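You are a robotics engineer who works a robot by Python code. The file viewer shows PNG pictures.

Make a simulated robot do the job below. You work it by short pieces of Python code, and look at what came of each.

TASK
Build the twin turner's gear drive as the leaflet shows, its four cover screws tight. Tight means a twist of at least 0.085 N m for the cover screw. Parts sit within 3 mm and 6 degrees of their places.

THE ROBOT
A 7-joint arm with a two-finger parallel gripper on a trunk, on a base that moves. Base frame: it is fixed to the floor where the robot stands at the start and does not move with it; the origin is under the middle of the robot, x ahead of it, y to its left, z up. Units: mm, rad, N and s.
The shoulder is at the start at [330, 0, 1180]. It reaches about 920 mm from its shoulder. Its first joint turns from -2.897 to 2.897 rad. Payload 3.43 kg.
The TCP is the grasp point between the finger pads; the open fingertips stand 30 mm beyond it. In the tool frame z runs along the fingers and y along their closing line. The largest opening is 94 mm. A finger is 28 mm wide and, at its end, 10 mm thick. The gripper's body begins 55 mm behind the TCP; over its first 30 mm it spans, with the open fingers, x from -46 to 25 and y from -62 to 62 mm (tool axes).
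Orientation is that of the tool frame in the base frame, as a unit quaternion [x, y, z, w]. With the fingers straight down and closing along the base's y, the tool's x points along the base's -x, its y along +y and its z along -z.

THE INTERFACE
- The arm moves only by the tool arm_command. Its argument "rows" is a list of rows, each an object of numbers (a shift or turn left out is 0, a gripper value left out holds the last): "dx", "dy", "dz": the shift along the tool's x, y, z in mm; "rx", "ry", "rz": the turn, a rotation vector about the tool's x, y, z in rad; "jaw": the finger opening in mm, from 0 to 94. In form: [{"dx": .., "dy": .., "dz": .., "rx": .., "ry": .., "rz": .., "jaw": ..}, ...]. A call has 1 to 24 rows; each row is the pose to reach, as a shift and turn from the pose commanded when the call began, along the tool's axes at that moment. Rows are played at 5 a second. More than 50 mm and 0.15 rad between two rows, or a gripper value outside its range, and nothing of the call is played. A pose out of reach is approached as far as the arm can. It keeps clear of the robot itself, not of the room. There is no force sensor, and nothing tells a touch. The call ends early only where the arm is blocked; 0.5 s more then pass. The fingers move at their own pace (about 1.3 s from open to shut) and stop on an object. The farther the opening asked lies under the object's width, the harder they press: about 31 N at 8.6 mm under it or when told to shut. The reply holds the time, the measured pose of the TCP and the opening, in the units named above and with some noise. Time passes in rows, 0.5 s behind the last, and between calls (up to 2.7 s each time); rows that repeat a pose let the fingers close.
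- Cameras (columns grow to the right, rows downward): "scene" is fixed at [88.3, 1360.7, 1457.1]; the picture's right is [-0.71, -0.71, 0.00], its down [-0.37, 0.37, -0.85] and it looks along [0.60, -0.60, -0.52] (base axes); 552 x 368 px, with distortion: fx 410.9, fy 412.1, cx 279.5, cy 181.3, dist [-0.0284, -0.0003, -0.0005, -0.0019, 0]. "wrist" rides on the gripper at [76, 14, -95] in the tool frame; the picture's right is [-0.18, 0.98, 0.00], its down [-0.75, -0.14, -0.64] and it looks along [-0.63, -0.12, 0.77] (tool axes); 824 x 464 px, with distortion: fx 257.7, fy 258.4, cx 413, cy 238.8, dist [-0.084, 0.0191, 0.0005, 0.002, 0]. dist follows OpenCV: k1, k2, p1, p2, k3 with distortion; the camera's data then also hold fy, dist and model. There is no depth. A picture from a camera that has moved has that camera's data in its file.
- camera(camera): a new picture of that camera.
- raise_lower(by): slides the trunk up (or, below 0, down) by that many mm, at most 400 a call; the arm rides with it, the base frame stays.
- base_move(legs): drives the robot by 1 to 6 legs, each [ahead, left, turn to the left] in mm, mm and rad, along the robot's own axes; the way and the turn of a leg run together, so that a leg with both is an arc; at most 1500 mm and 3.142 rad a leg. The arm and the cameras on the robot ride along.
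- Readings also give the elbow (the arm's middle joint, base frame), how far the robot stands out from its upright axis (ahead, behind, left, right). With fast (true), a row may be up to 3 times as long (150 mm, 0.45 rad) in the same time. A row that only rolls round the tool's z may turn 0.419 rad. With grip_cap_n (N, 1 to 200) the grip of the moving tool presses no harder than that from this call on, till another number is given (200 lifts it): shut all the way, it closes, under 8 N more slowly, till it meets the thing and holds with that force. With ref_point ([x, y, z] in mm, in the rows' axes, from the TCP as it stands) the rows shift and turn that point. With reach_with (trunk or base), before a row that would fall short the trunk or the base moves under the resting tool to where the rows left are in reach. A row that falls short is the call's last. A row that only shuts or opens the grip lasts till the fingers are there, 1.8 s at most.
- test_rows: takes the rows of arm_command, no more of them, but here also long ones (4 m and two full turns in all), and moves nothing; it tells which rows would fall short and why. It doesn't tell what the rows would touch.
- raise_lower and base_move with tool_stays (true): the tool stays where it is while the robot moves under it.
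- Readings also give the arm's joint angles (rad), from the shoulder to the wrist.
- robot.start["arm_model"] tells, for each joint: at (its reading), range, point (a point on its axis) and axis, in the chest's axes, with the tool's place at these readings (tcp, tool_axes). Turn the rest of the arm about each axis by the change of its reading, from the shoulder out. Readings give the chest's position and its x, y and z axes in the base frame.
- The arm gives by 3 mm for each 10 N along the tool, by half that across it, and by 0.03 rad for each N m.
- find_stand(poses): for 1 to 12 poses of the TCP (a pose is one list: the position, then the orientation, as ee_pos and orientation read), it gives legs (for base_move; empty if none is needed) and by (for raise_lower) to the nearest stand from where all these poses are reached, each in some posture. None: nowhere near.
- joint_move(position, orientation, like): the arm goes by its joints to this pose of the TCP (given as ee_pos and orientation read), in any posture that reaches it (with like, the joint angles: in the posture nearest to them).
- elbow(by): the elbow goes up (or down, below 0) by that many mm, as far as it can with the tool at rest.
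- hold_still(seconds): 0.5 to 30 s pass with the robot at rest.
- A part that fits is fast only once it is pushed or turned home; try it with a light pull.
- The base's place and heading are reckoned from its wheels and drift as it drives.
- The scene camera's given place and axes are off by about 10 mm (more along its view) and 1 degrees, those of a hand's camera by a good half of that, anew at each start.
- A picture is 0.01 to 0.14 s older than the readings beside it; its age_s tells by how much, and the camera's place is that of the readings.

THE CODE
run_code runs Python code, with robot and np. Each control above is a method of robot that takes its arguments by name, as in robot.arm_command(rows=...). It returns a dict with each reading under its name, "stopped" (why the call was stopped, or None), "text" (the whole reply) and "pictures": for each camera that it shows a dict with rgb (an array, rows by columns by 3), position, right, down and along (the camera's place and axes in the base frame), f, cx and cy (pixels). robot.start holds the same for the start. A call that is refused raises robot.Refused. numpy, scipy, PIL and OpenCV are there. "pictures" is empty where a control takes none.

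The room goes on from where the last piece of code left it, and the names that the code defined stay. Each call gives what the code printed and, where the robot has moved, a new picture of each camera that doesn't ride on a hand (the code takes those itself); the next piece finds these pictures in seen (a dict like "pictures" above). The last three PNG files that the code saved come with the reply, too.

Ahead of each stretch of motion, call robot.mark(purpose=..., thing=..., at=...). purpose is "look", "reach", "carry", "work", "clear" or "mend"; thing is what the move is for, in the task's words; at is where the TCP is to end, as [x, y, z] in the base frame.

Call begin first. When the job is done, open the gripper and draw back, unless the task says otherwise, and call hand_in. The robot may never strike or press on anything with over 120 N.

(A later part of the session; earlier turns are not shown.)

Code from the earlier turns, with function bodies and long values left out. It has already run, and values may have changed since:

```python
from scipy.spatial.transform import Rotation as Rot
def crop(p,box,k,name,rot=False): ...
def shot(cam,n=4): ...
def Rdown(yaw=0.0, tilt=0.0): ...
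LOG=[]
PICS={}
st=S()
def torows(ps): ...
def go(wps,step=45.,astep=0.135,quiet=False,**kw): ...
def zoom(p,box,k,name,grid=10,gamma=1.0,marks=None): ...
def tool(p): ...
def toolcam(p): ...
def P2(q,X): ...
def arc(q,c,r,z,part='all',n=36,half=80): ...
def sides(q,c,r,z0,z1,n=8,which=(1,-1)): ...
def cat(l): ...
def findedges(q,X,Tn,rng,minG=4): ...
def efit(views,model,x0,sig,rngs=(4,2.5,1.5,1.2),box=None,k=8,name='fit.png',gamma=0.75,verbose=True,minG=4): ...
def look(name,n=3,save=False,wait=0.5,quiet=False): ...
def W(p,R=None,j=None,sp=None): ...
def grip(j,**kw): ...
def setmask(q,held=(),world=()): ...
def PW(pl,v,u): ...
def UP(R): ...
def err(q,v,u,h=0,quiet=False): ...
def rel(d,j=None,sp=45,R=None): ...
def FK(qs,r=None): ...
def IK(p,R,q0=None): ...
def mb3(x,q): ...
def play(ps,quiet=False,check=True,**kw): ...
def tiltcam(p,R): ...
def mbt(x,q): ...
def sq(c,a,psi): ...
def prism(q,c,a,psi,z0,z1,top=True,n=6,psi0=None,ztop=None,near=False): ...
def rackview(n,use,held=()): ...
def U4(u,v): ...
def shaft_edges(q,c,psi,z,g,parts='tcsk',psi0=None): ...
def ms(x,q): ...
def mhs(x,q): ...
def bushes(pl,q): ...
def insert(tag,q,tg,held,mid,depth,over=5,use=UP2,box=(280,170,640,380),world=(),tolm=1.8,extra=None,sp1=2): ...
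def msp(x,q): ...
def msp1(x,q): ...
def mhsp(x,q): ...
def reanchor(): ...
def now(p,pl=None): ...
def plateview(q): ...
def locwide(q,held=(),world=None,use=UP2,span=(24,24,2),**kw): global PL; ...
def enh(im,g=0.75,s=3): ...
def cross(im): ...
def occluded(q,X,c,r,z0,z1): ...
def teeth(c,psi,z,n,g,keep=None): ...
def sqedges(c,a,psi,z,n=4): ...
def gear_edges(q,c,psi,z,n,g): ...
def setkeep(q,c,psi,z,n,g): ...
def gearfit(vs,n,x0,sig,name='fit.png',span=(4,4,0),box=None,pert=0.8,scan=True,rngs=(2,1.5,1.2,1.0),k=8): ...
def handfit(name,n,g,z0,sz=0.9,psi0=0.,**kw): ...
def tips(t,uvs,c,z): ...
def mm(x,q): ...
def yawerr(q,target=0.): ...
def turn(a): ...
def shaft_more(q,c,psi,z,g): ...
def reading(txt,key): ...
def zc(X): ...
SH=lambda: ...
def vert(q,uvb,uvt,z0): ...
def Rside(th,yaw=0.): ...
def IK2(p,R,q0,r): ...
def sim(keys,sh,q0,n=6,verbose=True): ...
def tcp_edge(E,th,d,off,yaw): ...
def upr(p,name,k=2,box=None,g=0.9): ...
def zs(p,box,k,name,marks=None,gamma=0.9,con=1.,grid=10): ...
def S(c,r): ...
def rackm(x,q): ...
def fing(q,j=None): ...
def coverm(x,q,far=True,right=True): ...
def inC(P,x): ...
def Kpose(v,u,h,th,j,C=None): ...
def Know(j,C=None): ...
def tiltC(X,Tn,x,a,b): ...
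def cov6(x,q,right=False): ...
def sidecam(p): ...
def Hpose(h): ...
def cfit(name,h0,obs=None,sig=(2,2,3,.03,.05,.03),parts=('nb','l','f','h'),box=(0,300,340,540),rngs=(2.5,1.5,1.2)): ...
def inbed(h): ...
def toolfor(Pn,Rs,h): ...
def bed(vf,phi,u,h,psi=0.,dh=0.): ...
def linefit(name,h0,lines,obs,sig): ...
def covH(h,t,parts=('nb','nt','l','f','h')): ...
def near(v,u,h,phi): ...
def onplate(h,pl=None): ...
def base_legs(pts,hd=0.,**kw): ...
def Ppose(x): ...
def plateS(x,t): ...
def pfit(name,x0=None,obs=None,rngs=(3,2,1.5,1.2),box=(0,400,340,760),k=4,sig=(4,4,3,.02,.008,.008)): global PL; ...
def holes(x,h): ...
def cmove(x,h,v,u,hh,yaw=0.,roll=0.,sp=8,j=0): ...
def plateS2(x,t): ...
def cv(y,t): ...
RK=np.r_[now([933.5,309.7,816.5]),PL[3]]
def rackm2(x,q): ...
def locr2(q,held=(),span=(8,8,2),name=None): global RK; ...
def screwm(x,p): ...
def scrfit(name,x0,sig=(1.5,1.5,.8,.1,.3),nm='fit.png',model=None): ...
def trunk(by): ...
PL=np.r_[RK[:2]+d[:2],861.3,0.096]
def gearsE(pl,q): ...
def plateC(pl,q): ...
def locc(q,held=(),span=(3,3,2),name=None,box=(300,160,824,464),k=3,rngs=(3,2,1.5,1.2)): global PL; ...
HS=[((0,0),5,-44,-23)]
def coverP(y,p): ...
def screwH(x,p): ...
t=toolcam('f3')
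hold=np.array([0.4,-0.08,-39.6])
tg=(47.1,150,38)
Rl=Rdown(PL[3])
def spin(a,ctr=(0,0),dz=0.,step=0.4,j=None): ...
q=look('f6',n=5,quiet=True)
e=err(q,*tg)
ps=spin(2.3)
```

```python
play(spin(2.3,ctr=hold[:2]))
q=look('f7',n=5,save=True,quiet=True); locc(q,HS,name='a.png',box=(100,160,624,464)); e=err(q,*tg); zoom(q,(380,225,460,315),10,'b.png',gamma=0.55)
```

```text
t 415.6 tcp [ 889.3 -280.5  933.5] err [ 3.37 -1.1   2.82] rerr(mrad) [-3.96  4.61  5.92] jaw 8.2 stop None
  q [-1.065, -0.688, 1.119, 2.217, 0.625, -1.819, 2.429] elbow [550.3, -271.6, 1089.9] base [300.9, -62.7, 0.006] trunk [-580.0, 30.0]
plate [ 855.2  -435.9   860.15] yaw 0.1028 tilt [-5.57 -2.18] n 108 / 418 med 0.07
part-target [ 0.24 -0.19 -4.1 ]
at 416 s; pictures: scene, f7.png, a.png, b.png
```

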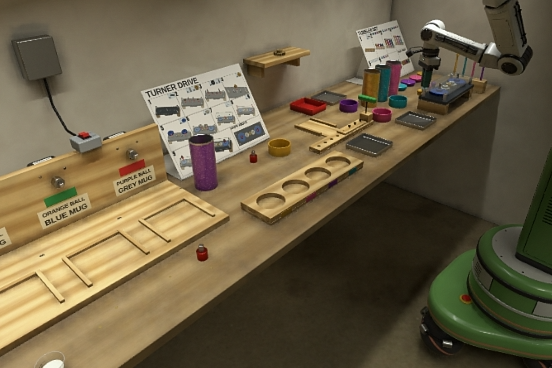

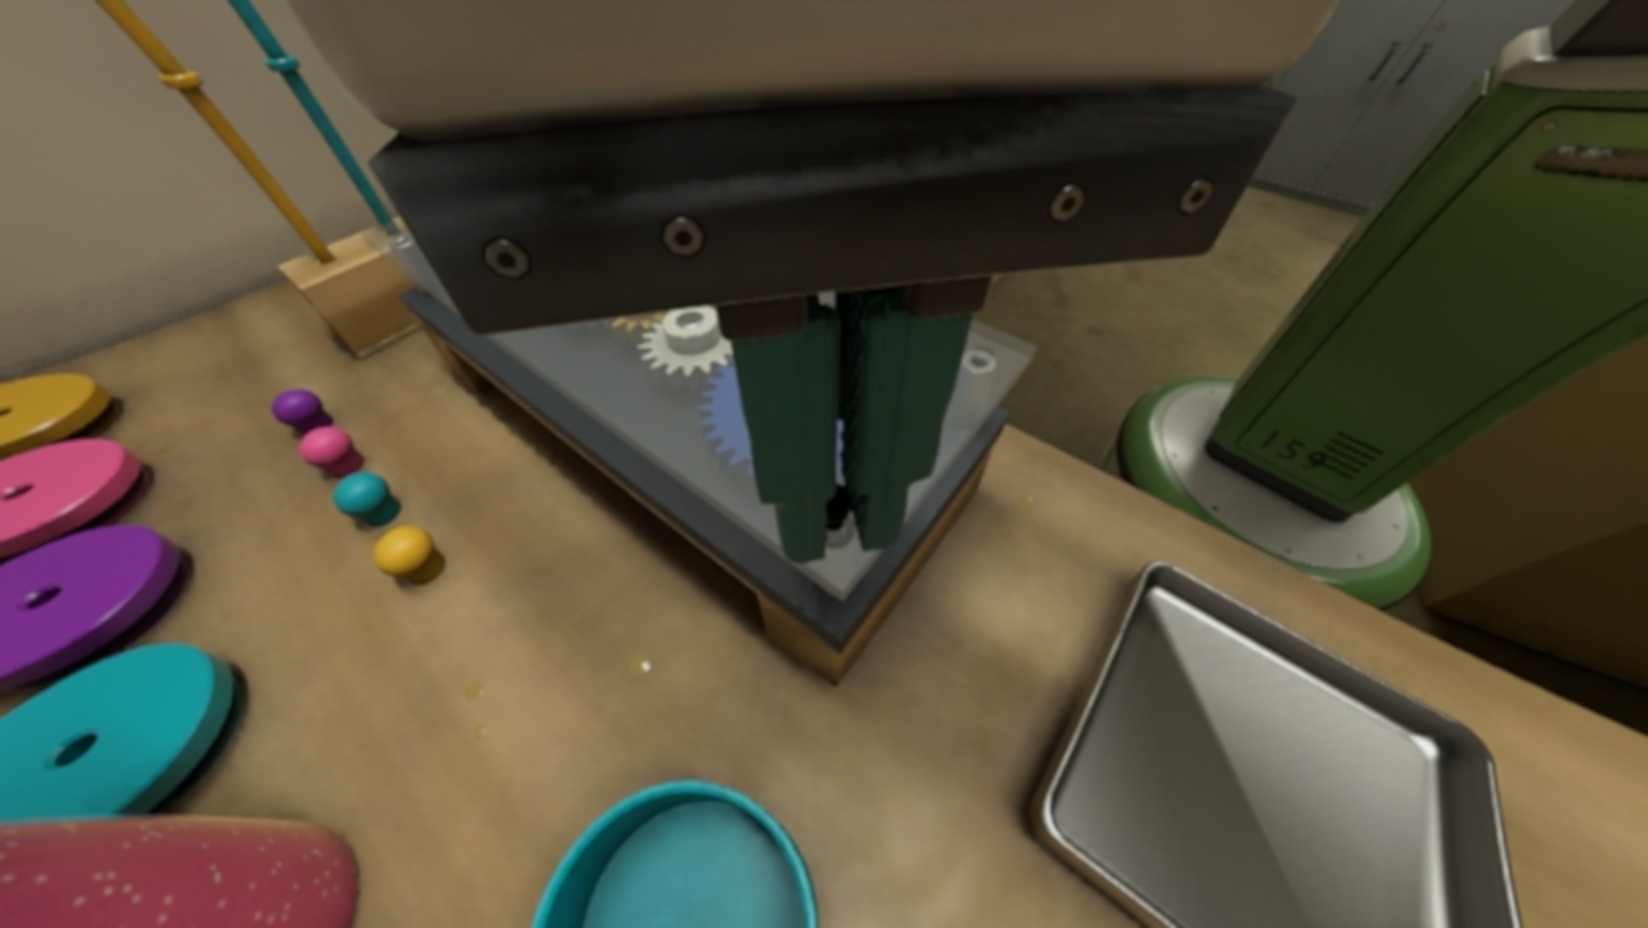

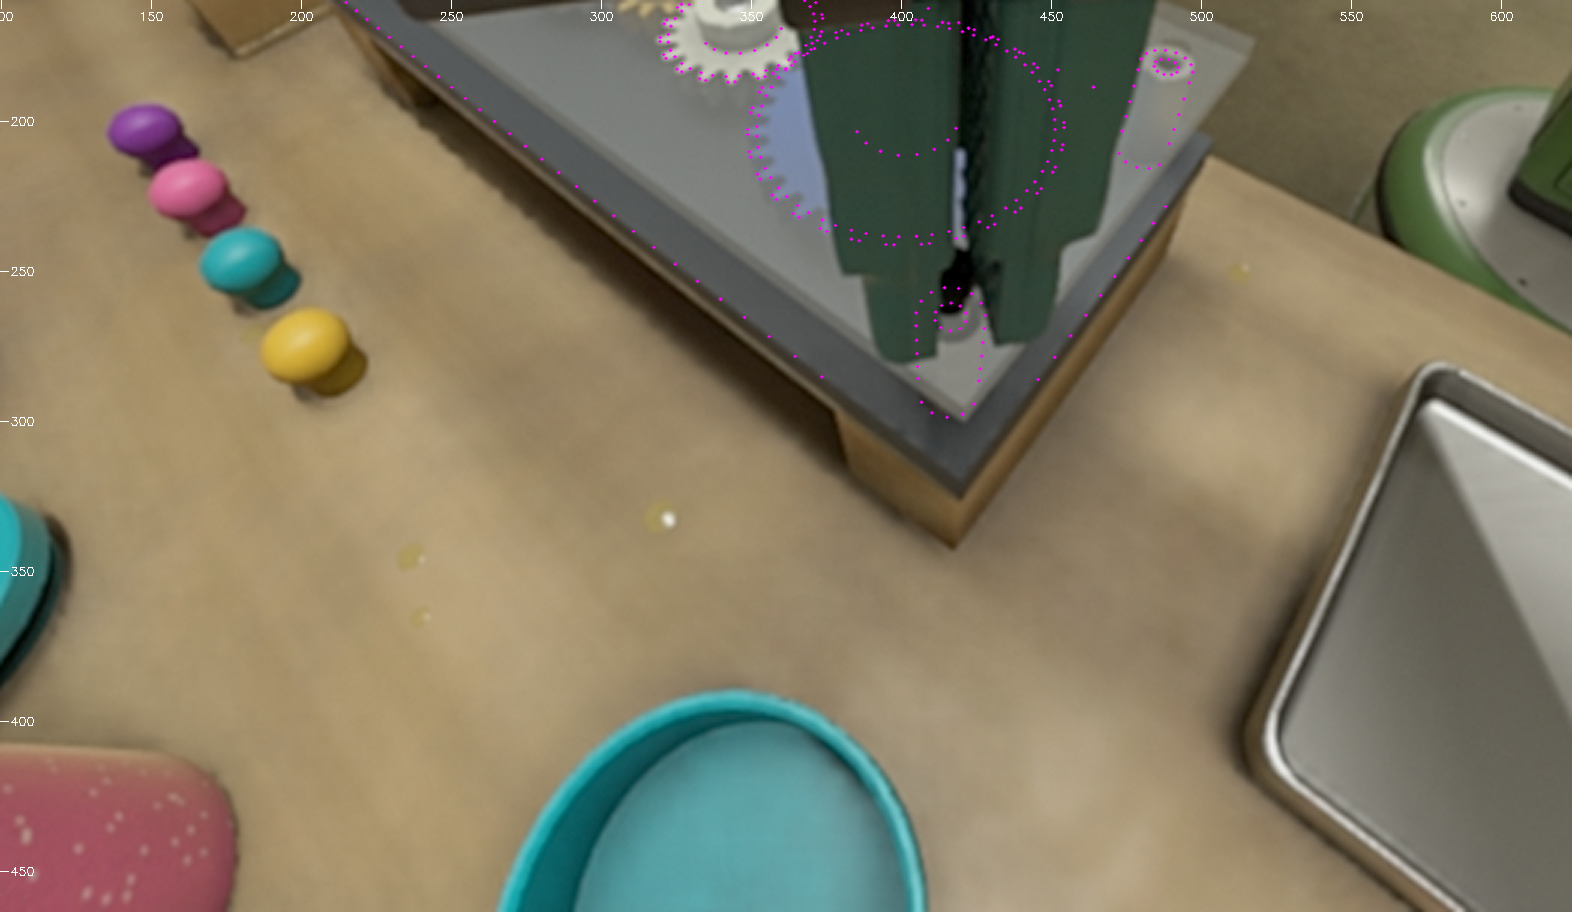

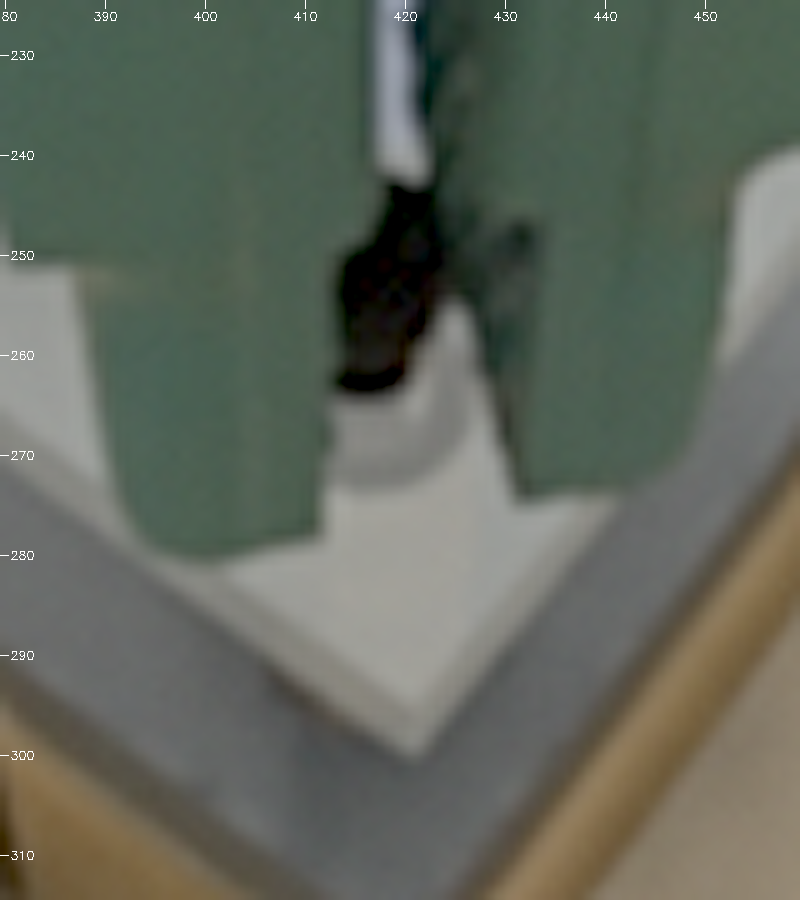

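```python
for nm in('f5','f6','f7'): print(nm,tool(PICS[nm])[0],PICS[nm]['cmd'][0])
go([rel([0,0,5.5],sp=2)])
q=look('f8',n=5,quiet=True); locc(q,HS); e=err(q,*tg); zoom(q,(380,225,460,315),10,'b.png',gamma=0.55); print(st.tp,st.p)
```

```text
f5 [ 884.97 -284.23  933.89] [ 885.13 -280.54  930.68]
f6 [ 886.36 -283.39  932.74] [ 885.23 -279.64  930.68]
f7 [ 887.46 -282.3   933.81] [ 885.93 -279.4   930.68]
t 417.0 tcp [ 889.3 -280.5  933.5] err [ 3.37 -1.1  -2.68] rerr(mrad) [-4.86  6.4   5.92] jaw 8.2 stop None
  q [-1.066, -0.686, 1.119, 2.217, 0.625, -1.822, 2.429] elbow [554.4, -272.6, 1086.1] base [300.8, -62.7, 0.006] trunk [-580.0, 30.0]
plate [ 856.   -436.53  860.67] yaw 0.1006 tilt [1.25 2.89] n 114 / 418 med 0.07
part-target [-0.15 -0.02 -4.78]
[ 887.72 -281.93  933.59] [ 885.93 -279.4   936.18]
at 418 s; pictures: scene, b.png
```

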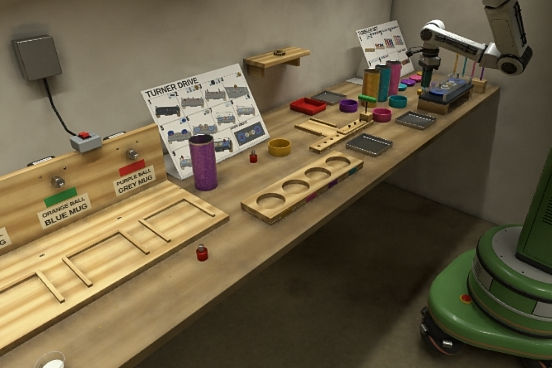

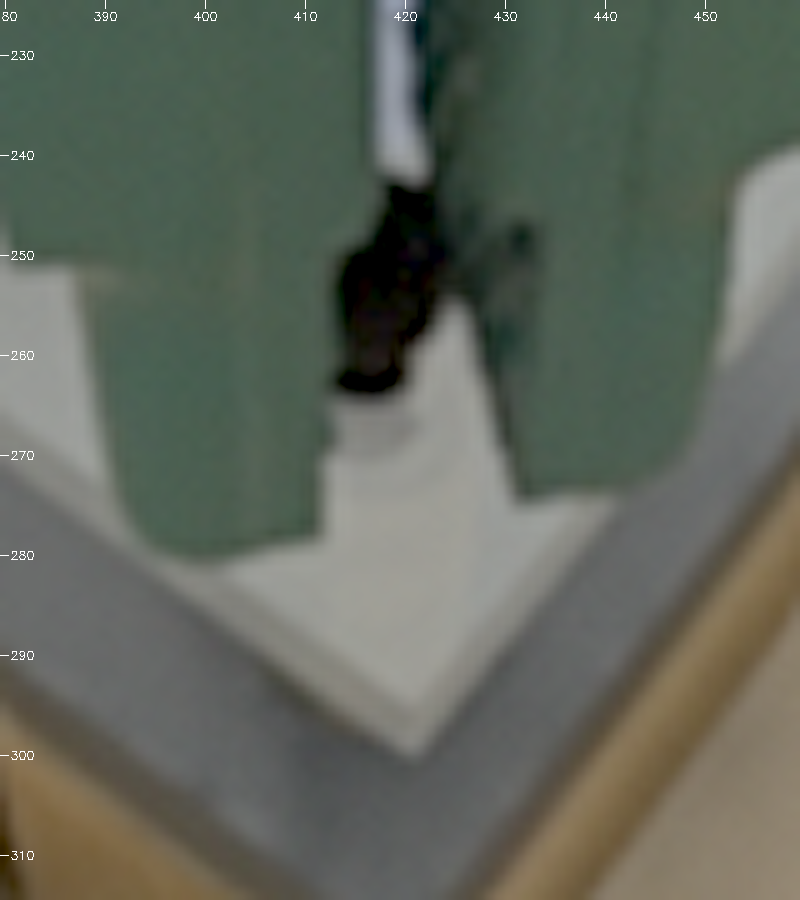

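```python
def poses_after(ps):
    st_=(st.p,st.R,st.jaw); st.p,st.R,st.jaw=ps[-1][0].copy(),ps[-1][1],ps[-1][2]; return st_
def chain(*fs):
    "build pose lists one behind the other"
    keep=(st.p.copy(),st.R,st.jaw); out=[]
    for f in fs:
        ps=f(); out+=ps; st.p,st.R,st.jaw=ps[-1][0].copy(),ps[-1][1],ps[-1][2]
    st.p,st.R,st.jaw=keep; return out
def jawrow(j): return lambda:[(st.p.copy(),st.R,j)]
def shift(d): return lambda:[(st.p+np.array(d,float),st.R,st.jaw)]
CT=np.array([0.2,-0.08])
play(chain(shift([0,0,-2.2]),jawrow(14),lambda:spin(-5.3,CT,dz=0.8)))
q=look('g1',n=5,quiet=True); locc(q,HS,name='a.png',box=(200,160,724,464)); print(q['at'](47,150,38)-st.tp); zoom(q,(380,225,460,315),10,'b.png',gamma=0.55)
```

```text
would fall short: row 11, 12 (row 11: joint 6, 7 at its end (1 is at the shoulder); short by 2.0 mm and 1.92 rad; another posture of the arm reaches the last pose; with reach_with the robot looks for a place from which the rows are in reach)
Traceback (most recent call last):
  File "code183", line 12, in <module>
    play(chain(shift([0,0,-2.2]),jawrow(14),lambda:spin(-5.3,CT,dz=0.8)))
    ~~~~^^^^^^^^^^^^^^^^^^^^^^^^^^^^^^^^^^^^^^^^^^^^^^^^^^^^^^^^^^^^^^^^^
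  File "code54", line 8, in play
    if 'every row is in reach' not in tt: print(tt); raise RuntimeError('not in reach')
                                                     ^^^^^^^^^^^^^^^^^^^^^^^^^^^^^^^^^^
RuntimeError: not in reach
at 418 s; pictures: scene
```

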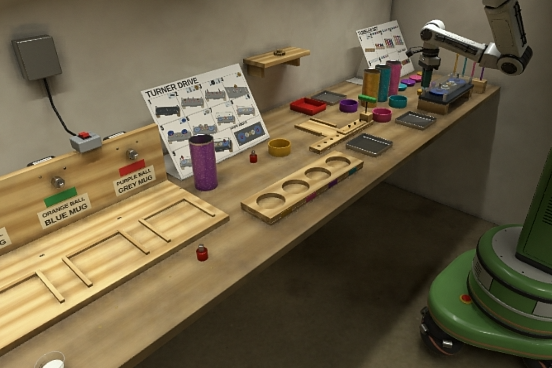

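```python
_torows=torows
def torows(ps):
    rows=_torows(ps); prev=np.zeros(3)
    for r in rows:
        v=np.array([r['rx'],r['ry'],r['rz']]); a=np.linalg.norm(v)
        if a>1e-6:
            c=[v/a*(a+k*2*np.pi) for k in(0,-1,1)]; v=min(c,key=lambda w:np.linalg.norm(w-prev))
        r['rx'],r['ry'],r['rz']=[float(x) for x in v]; prev=v
    return rows
ps=chain(shift([0,0,-2.2]),jawrow(14),lambda:spin(-5.3,CT,dz=0.8))
print(robot.test_rows(rows=torows(ps))['text']); print([l for l in LOG[-1].split('\n') if 'allow' in l]); print(torows(ps)[-1])
```

```text
every row is in reach
["joints allow a turn about the tool's z of: [0.873, -5.76]"]
{'dx': -0.16021237385061357, 'dy': 0.1276069289536478, 'dz': 1.3999890998510536, 'rx': 0.0, 'ry': -3.652054906322861e-18, 'rz': -5.3, 'jaw': 14.0}
at 418 s; pictures: scene
```

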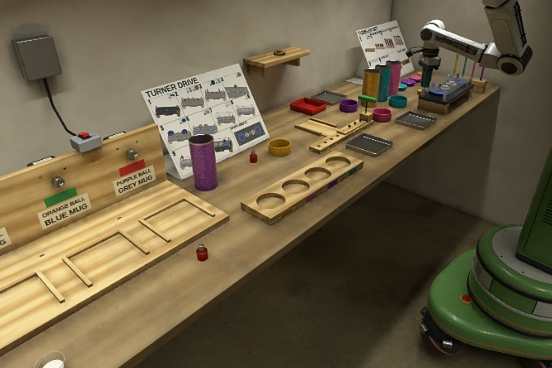

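```python
play(ps)
q=look('g1',n=5,quiet=True); locc(q,HS,name='a.png',box=(200,160,724,464)); print(UP(st.tR).inv().apply(q['at'](47,150,38)-st.tp),st.op); zoom(q,(380,225,460,315),10,'b.png',gamma=0.55)
```

```text
t 421.7 tcp [ 888.3 -280.7  934.5] err [ 2.35 -1.09 -0.28] rerr(mrad) [-3.22  5.78  2.14] jaw 14.4 stop None
  q [-1.225, -1.009, 1.018, 2.243, 0.803, -1.559, -2.602] elbow [556.2, -358.1, 1169.9] base [300.8, -62.6, 0.006] trunk [-580.0, 30.0]
plate [ 856.56 -436.38  860.56] yaw 0.1040 tilt [2.89 2.29] n 259 / 498 med 0.20
[ -0.09   0.54 -35.48] [ 1.57 -1.78 -0.52]
at 422 s; pictures: scene, a.png, b.png
```

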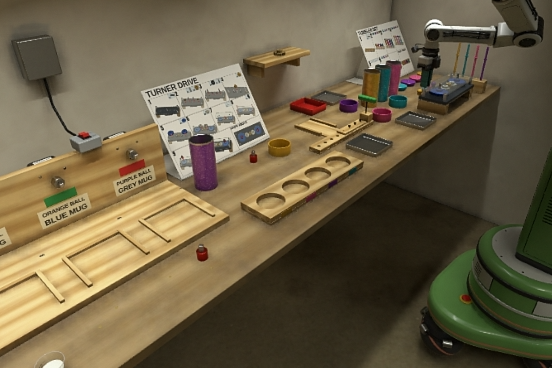

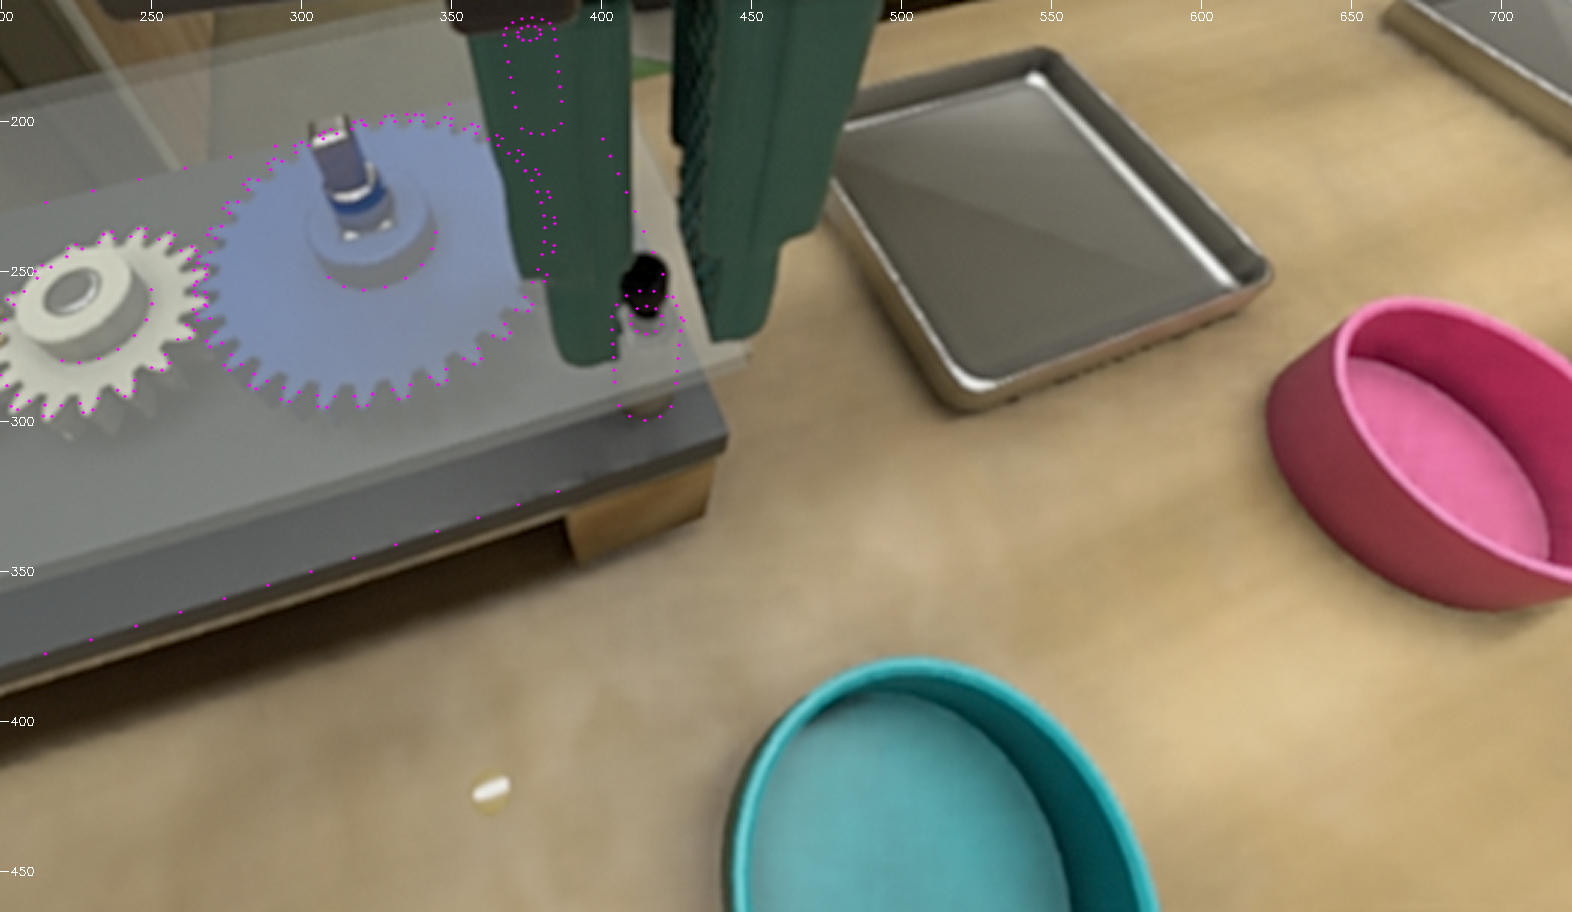

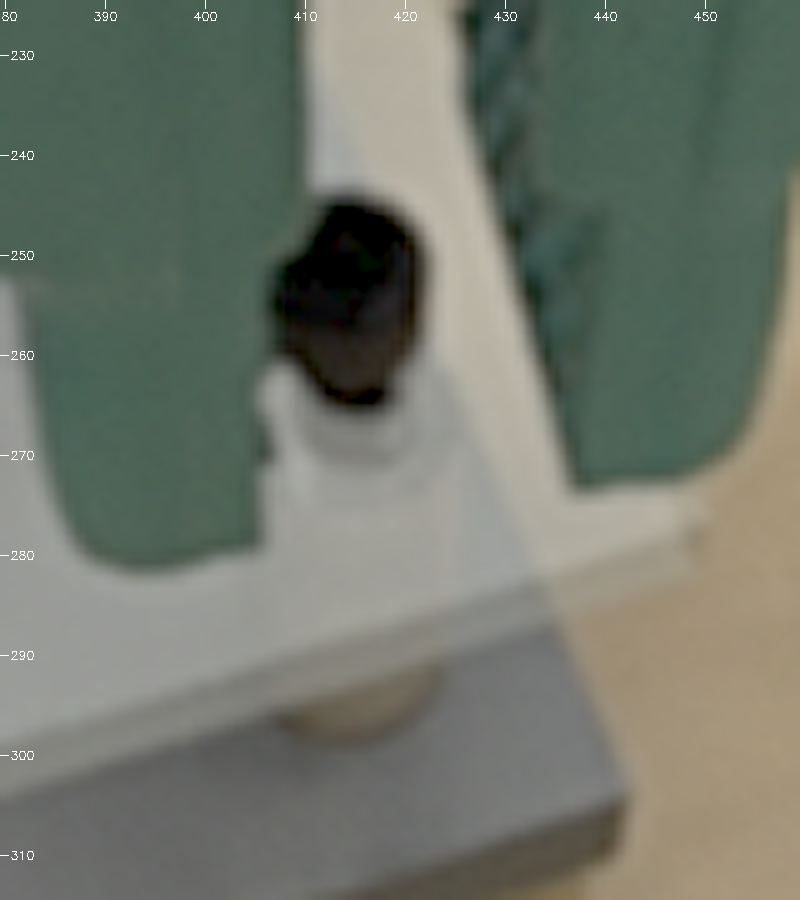

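```python
def headm(x,p): return arc(p,x[:2],4.45,x[2]-0.3,'far',n=30,half=100)
def head(q,v,u,h0,name='b.png'):
    "height of the screw's head above the cover, with the screw on its post's axis"
    pv=plateview(q); pv['mask']=setmask(dict(q))['mask']
    sc=[]
    for h in np.arange(h0-4,h0+2,0.25):
        X,Tn=headm([v,u,38+h],pv); e,n,w=findedges(pv,X,Tn,1.0); r=((P2(pv,X)-e)*n).sum(1); sc.append(((w*np.exp(-r**2/.3)).sum(),h))
    x=efit([pv],lambda x,p:headm(x,p),[v,u,38+max(sc)[1]],[.1,.1,2],rngs=(1.5,1.2),name=name,k=14,gamma=.55,box=(26,26),verbose=False)
    print('head top above cover %.2f'%(x[2]-38)); return x[2]-38
head(q,47,150,10.5,'a.png')
play(chain(jawrow(0),lambda:spin(5.4,CT,dz=-0.8)))
q=look('g2',n=5,quiet=True); locc(q,HS); head(q,47,150,10,'c.png'); print(UP(st.tR).inv().apply(q['at'](47,150,38)-st.tp),st.op)
play(chain(jawrow(14),lambda:spin(-5.4,CT)))
q=look('g3',n=5,quiet=True); locc(q,HS); head(q,47,150,10); print(UP(st.tR).inv().apply(q['at'](47,150,38)-st.tp),st.op)
```

```text
head top above cover 10.11
t 426.1 tcp [ 887.9 -281.3  933.1] err [ 1.96 -1.88 -0.88] rerr(mrad) [-3.08  2.93 -2.37] jaw 8.3 stop None
  q [-1.047, -0.653, 1.126, 2.215, 0.602, -1.84, 2.506] elbow [551.2, -259.9, 1080.1] base [300.8, -62.7, 0.006] trunk [-580.0, 30.0]
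plate [ 857.35 -437.25  859.84] yaw 0.1000 tilt [1.71 5.95] n 139 / 418 med 0.17
head top above cover 11.75
[  0.26  -0.01 -35.31] [ 2.52 -3.38 -0.53]
t 430.5 tcp [ 888.7 -279.5  934.5] err [2.75 0.11 0.52] rerr(mrad) [-5.26  3.82  2.14] jaw 14.7 stop None
  q [-1.216, -0.998, 1.023, 2.246, 0.798, -1.571, -2.609] elbow [554.9, -356.0, 1169.0] base [300.8, -62.6, 0.006] trunk [-580.0, 30.0]
plate [ 856.67 -438.7   861.49] yaw 0.1051 tilt [ 2.02 -0.25] n 259 / 498 med 0.20
head top above cover 9.32
[ -0.03   0.81 -34.94] [ 1.76 -3.84  0.46]
at 431 s; pictures: scene, a.png, c.png, b.png
```

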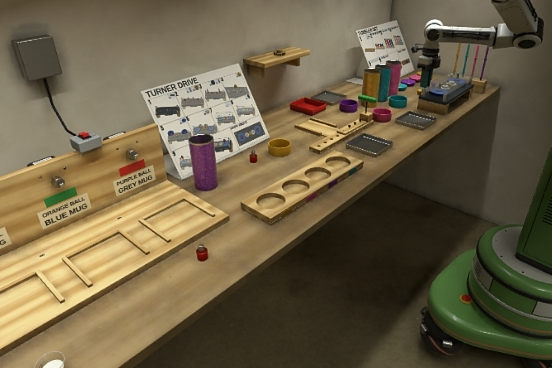

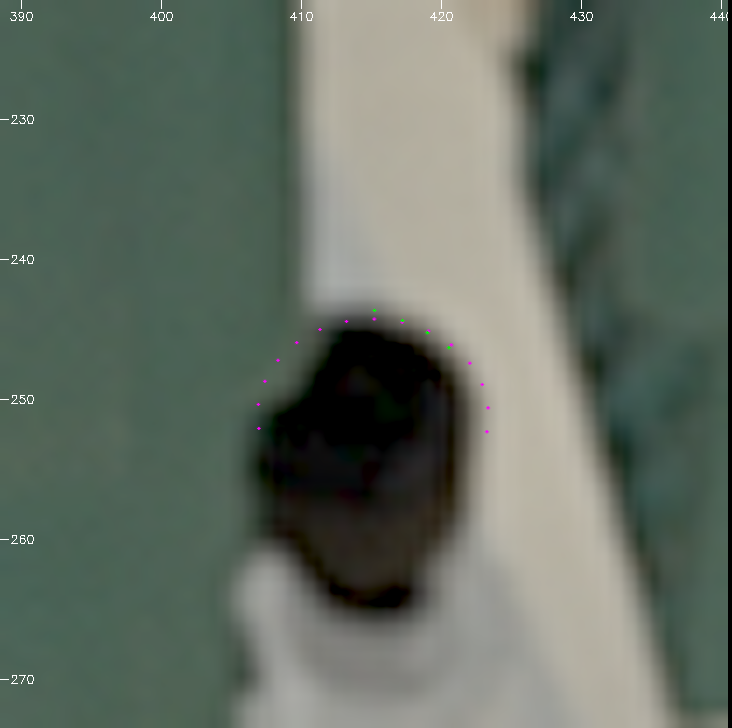

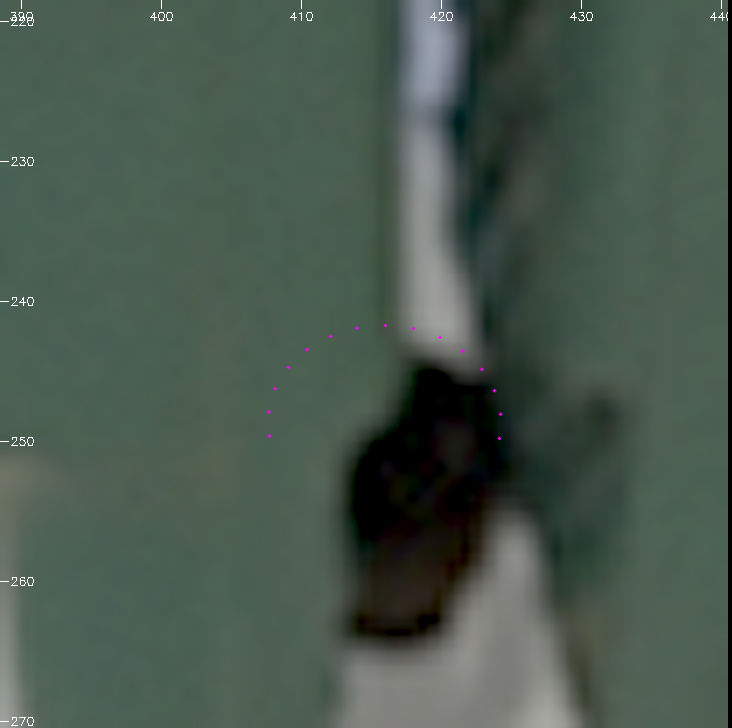

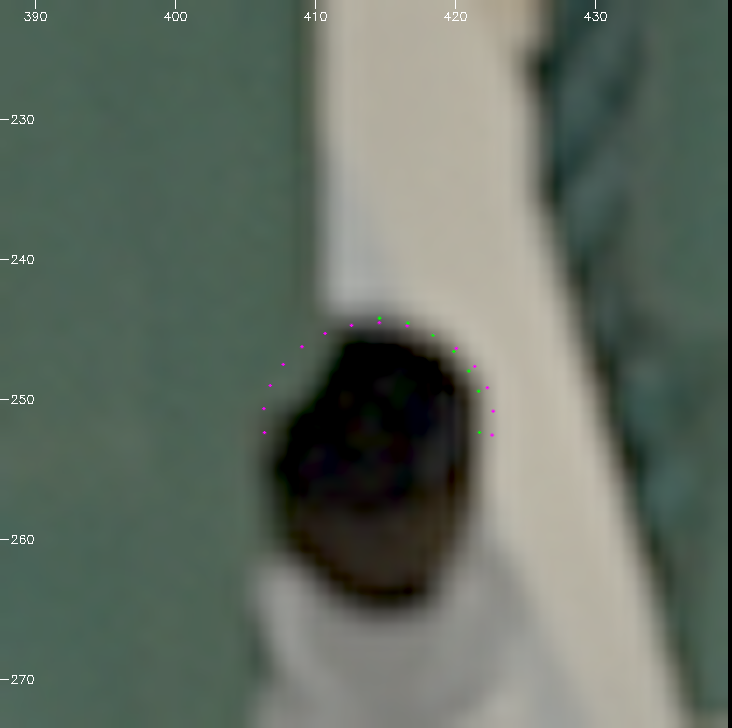

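```python
def tipgap(q,v,u): return UP(st.tR).inv().apply(q['at'](v,u,38)-st.tp)
def stroke(a,dz,back=True,corr=np.zeros(3)):
    fs=[shift(corr)] if np.linalg.norm(corr)>0 else []
    play(chain(*fs,jawrow(0),lambda:spin(a,CT,dz=dz,step=0.41),jawrow(14)),quiet=True); j=st.r['joint angles'][6]
    if back: play(spin(-a,CT,step=0.41),quiet=True)
    return j
def runin(v,u,n,h,a=5.7,tag='h',low=1.0):
    global q
    for i in range(n):
        g=tipgap(q,v,u); gap=-g[2]-30; want=max(low,h-4.4-0.75); c=np.zeros(3)
        if np.hypot(*(g[:2]-CT))>1.1: c[:2]=UP(st.tR).apply([*(g[:2]-CT),0])[:2]*0.7
        j=stroke(a,float(np.clip(want-gap,-1.3,0.5)),corr=c)
        q=look(tag+str(i),n=4,quiet=True,wait=0); locc(q,HS); h1=head(q,v,u,h-0.3); print('  J7 %.2f/%.2f'%(j,st.r['joint angles'][6]),'cover in hand',tipgap(q,v,u).round(2))
        if h-h1<0.25 and h1<6.5: return h1
        h=h1
    return h
play(spin(-0.15,CT),quiet=True); q=look('g4',n=4,quiet=True,wait=0); locc(q,HS)
hh=runin(47,150,4,9.32)
```

```text
plate [ 856.7  -438.    861.82] yaw 0.1026 tilt [1.53 2.17] n 261 / 498 med 0.20
plate [ 856.93 -437.87  859.92] yaw 0.1063 tilt [-0.13  2.86] n 262 / 498 med 0.20
head top above cover 8.65
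  J7 2.62/-2.77 cover in hand [  0.22   1.09 -33.79]
plate [ 855.99 -437.56  860.27] yaw 0.1039 tilt [3.86 1.41] n 254 / 498 med 0.20
head top above cover 7.96
  J7 2.60/-2.76 cover in hand [  0.26  -0.17 -33.18]
plate [ 857.49 -437.65  859.67] yaw 0.1049 tilt [1.96 3.19] n 258 / 498 med 0.20
head top above cover 7.26
  J7 2.61/-2.77 cover in hand [  0.24  -0.35 -33.36]
plate [ 855.83 -436.11  861.47] yaw 0.1024 tilt [0.17 0.7 ] n 251 / 498 med 0.20
head top above cover 6.27
  J7 2.59/-2.74 cover in hand [  0.36   0.47 -31.25]
at 462 s; pictures: scene, b.png
```

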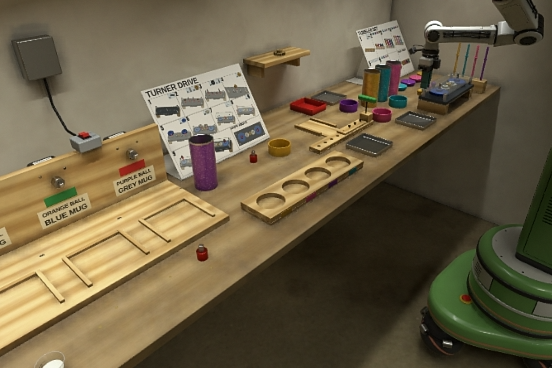

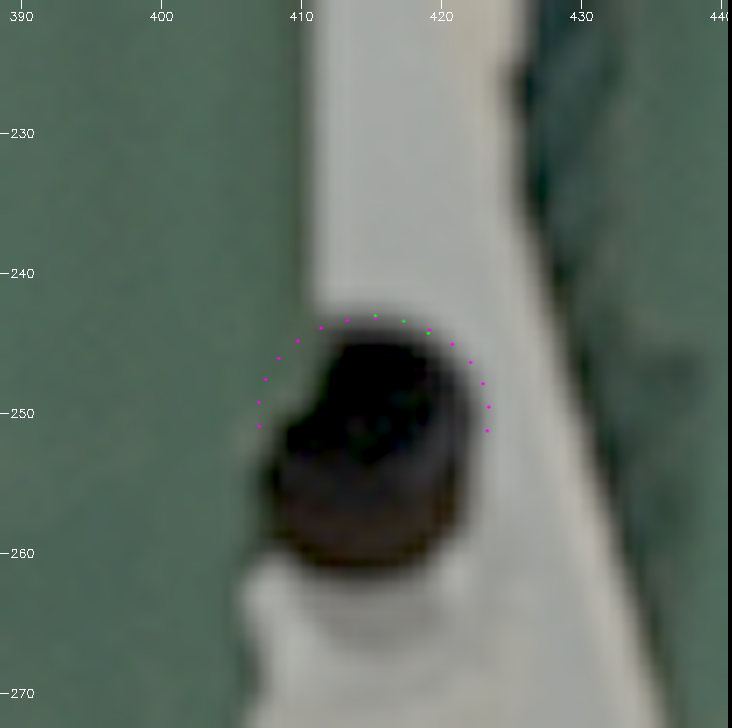

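```python
bx,by,bh=st.r['robot x, y, heading']; so=st.r['stands out']; loc_=Rot.from_euler('z',-bh).apply(st.tp-[bx,by,0]); cam=Rot.from_euler('z',-bh).apply(q['position']-[bx,by,0])
print('stands out',so,'tcp',loc_,'camera',cam)
j=stroke(5.7,-0.3,back=False); print(j)
q=look('h5',n=4,quiet=True,wait=0); locc(q,HS); hh1=head(q,47,150,5.6); print(tipgap(q,47,150))
so=st.r['stands out']; print('stands out',so,'tcp',Rot.from_euler('z',-bh).apply(st.tp-[bx,by,0]),'camera',Rot.from_euler('z',-bh).apply(q['position']-[bx,by,0]))
s=shot('scene',4); crop(s,(385,0,505,110),10,'a.png')
```

```text
stands out [694.0, 450.0, 344.0, 386.0] tcp [ 585.16 -223.05  930.78] camera [ 663.05 -232.18 1020.9 ]
2.625
plate [ 856.31 -436.95  860.35] yaw 0.1007 tilt [2.96 7.93] n 163 / 418 med 0.17
head top above cover 6.67
[  0.27   0.02 -30.88]
stands out [685.0, 450.0, 344.0, 337.0] tcp [ 584.95 -223.97  929.68] camera [ 655.29 -189.28 1019.79]
at 466 s; pictures: scene, b.png, a.png
```

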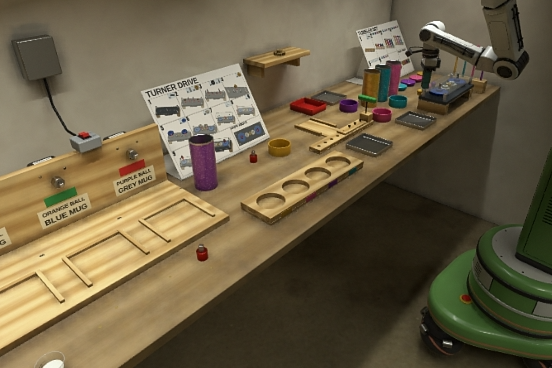

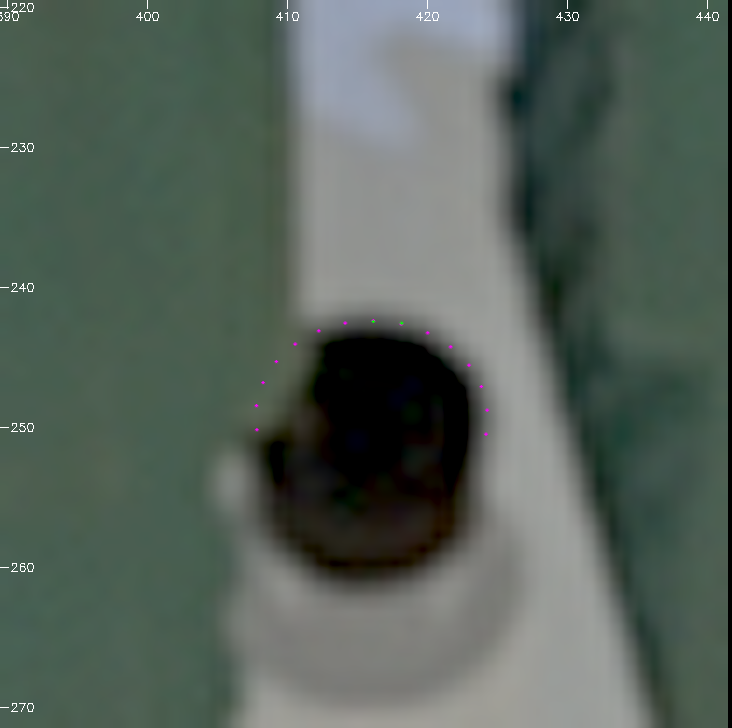

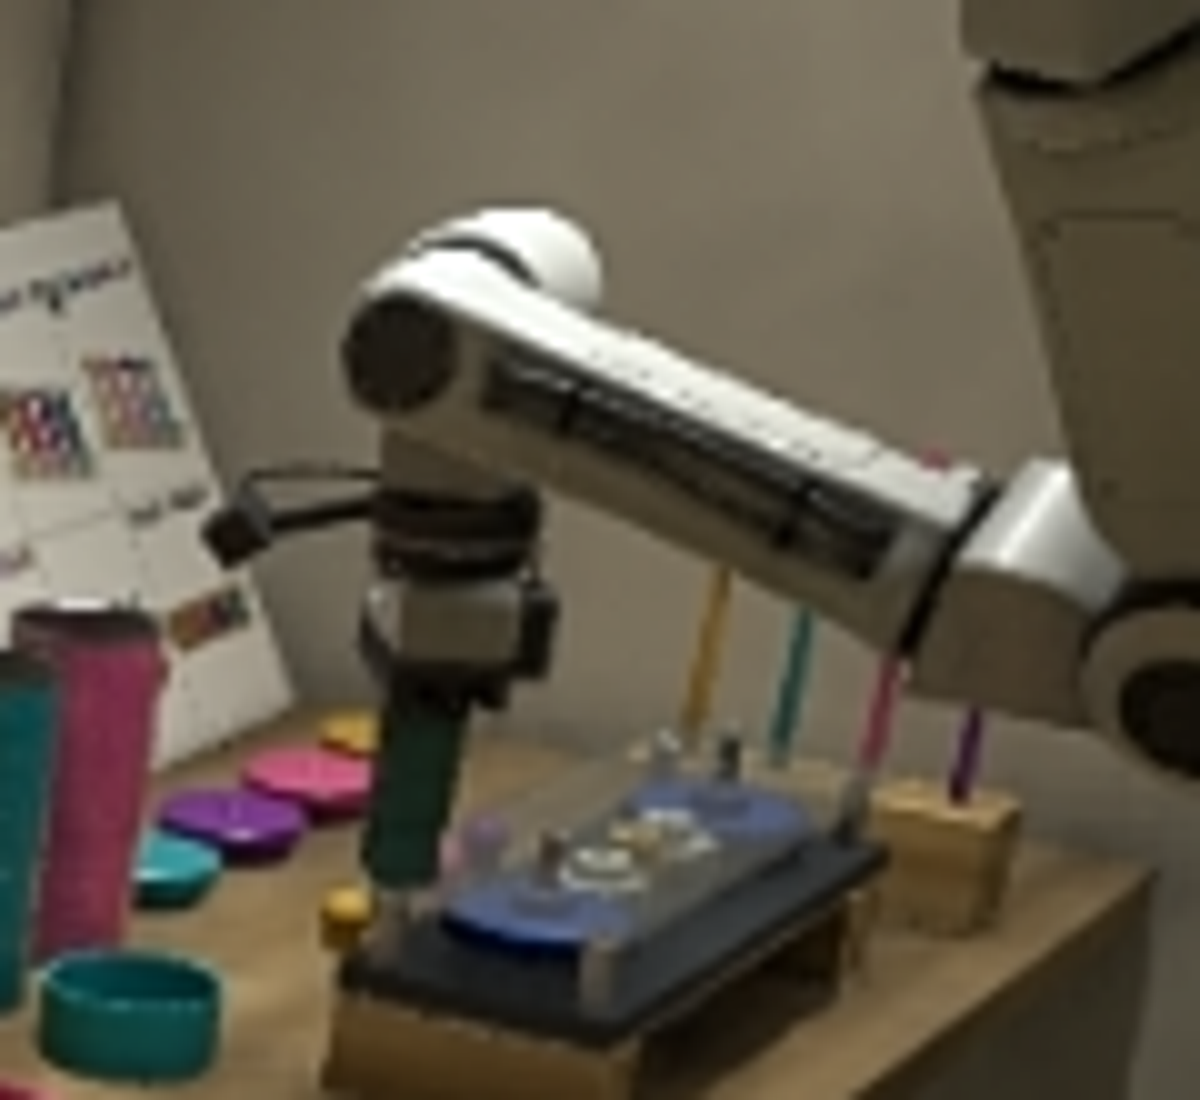

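```python
def yaw_of(R): a=UP(R).apply([1,0,0]); return np.arctan2(a[1],a[0])
def path(pts,y0,step=45.):
    "waypoints (true position, unwrapped yaw, jaw, step) to poses"
    out=[]; p0=st.p+st.op; j0=st.jaw
    for p,y,j,sp in pts:
        p=np.array(p,float); n=max(1,int(np.ceil(max(np.linalg.norm(p-p0)/(sp or step),abs(y-y0)/0.14)-1e-6)))
        for k in range(1,n+1):
            f=k/n; w=W(p0+f*(p-p0),Rdown(y0+f*(y-y0))); out.append((w[0],w[1],j if abs(j-j0)<8 else j0+f*(j-j0)))
        p0,y0,j0=p,y,j
    return out
def fetch(k,y0,via,tag):
    global q,hold
    S_=PW(RK,0.1,-156.1-39.03*k); yr=RK[3]
    robot.mark(purpose='reach',thing='cover screw',at=[float(S_[0]),float(S_[1]),859])
    play(path(via+[((S_[0],S_[1],905),yr,18,28)],y0))
    q=look(tag+'a',n=4,quiet=True); locr2(q,span=(4,4,2)); T=q['at'](0.1,-156.1-39.03*k,43.2); Rv=Rdown(RK[3])
    go([W(T+[0,0,14],Rv,18,17),W(T,Rv,18,7)],quiet=True)
    q=look(tag+'b',n=4,quiet=True); locr2(q,span=(2,2,2)); g=UP(st.tR).inv().apply(q['at'](0.1,-156.1-39.03*k,18.5)-st.tp); print('head top in hand',g); return g
y0=yaw_of(st.R); print(y0,st.op); p=st.p+st.op
robot.mark(purpose='clear',thing='cover screw',at=[float(v) for v in p+[0,0,25]])
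st.op=np.array([2.,-2,-0.7]); st.oR=Rot.from_rotvec([-0.002,0.003,0.002])
S_=PW(RK,0.1,-195.1)
g=fetch(1,y0,[(p+[0,0,22],y0,14,12),((905,-170,978),y0*0.55,18,None),((925,60,975),-0.25,18,None),((S_[0],S_[1]-12,955),0.05,18,None)],'i1')
```

```text
-2.4505426092038554 [ 1.27 -2.21 -0.78]
t 470.8 tcp [942.  160.9 904.8] err [ 2.26 -0.48 -0.9 ] rerr(mrad) [-2.    3.    4.59] jaw 18.4 stop None
  q [-2.553, -0.782, 1.18, 2.042, 0.71, -1.655, 1.485] elbow [856.9, -170.9, 1112.7] base [300.8, -62.6, 0.007] trunk [-580.0, 30.0]
fit [922.02 354.04 815.88   0.1   -3.52  -0.63] sd [0.37 0.14 0.17 0.   0.54 2.  ] med px 0.10 n 194 / 204
fit [921.23 353.71 816.54   0.1   -1.56  -0.55] sd [0.25 0.1  0.15 0.   0.38 1.87] med px 0.18 n 184 / 204
head top in hand [  0.78   0.54 -24.22]
at 473 s; pictures: scene
```

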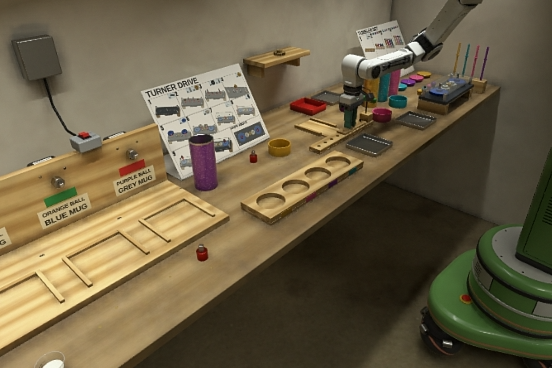

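```python
def carry(g,v,u,yaw,via,tag):
    global q,hold
    go([rel(UP(st.tR).apply([g[0]-0.2,g[1],0]),sp=2)],quiet=True); grip(0,quiet=True)
    P=PW(PL,v,u); robot.mark(purpose='carry',thing='cover screw',at=[float(P[0]),float(P[1]),934])
    p=st.p+st.op; y0=yaw_of(st.oR*st.R)
    play(path([(p+[0,0,15],y0,0,6)]+via+[((P[0],P[1],PL[2]+38+40+14),yaw,0,16)],y0))
    q=look(tag,n=8,quiet=True); t=toolcam(tag)
    x=efit([t],screwH,[0.2,-0.08,g[2],4.43,6.1,2.42,10.6],[.6,.1,.4,.03,.05,.03,.05],rngs=(2.5,1.5,1.2),name='c.png',k=16,gamma=0.5,box=(16,22)); hold=np.array([x[0]-0.08,x[1],x[2]-15.9]); print('hold',hold)
    locc(q,HS,name='a.png',box=(100,140,724,464)); err(q,v,u,38)
OCC=[(47,150,5,37,45)]
P=PW(PL,-47,-150); S_=PW(RK,0.1,-195.1)
carry(g,-47,-150,1.15,[((S_[0]-10,S_[1]-10,960),0.1,0,None),((905,40,985),0.25,0,None),((890,-250,985),0.6,0,None),((P[0]+10,P[1]+45,978),1.1,0,None)],'i2')
zoom(q,(380,225,460,315),10,'b.png',gamma=0.55)
```

```text
t 480.7 tcp [ 829.3 -590.3  954.2] err [ 3.75 -1.61  0.72] rerr(mrad) [-0.7   2.33  1.21] jaw 8.3 stop None
  q [-1.257, -0.988, 1.627, 1.471, 0.986, -1.566, -1.569] elbow [568.5, -368.1, 1184.3] base [300.8, -62.6, 0.006] trunk [-580.0, 30.0]
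fit [  0.31  -0.01 -24.32   4.44   6.11   2.41  10.6 ] sd [0.2  0.07 0.32 0.03 0.05 0.03 0.05] med px 0.18 n 26 / 27
hold [  0.23  -0.01 -40.22]
plate [ 853.86 -437.1   861.64] yaw 0.1017 tilt [-1.54 -2.22] n 74 / 418 med 0.17
part-target [ 4.38  0.53 14.69]
at 481 s; pictures: scene, c.png, a.png, b.png
```

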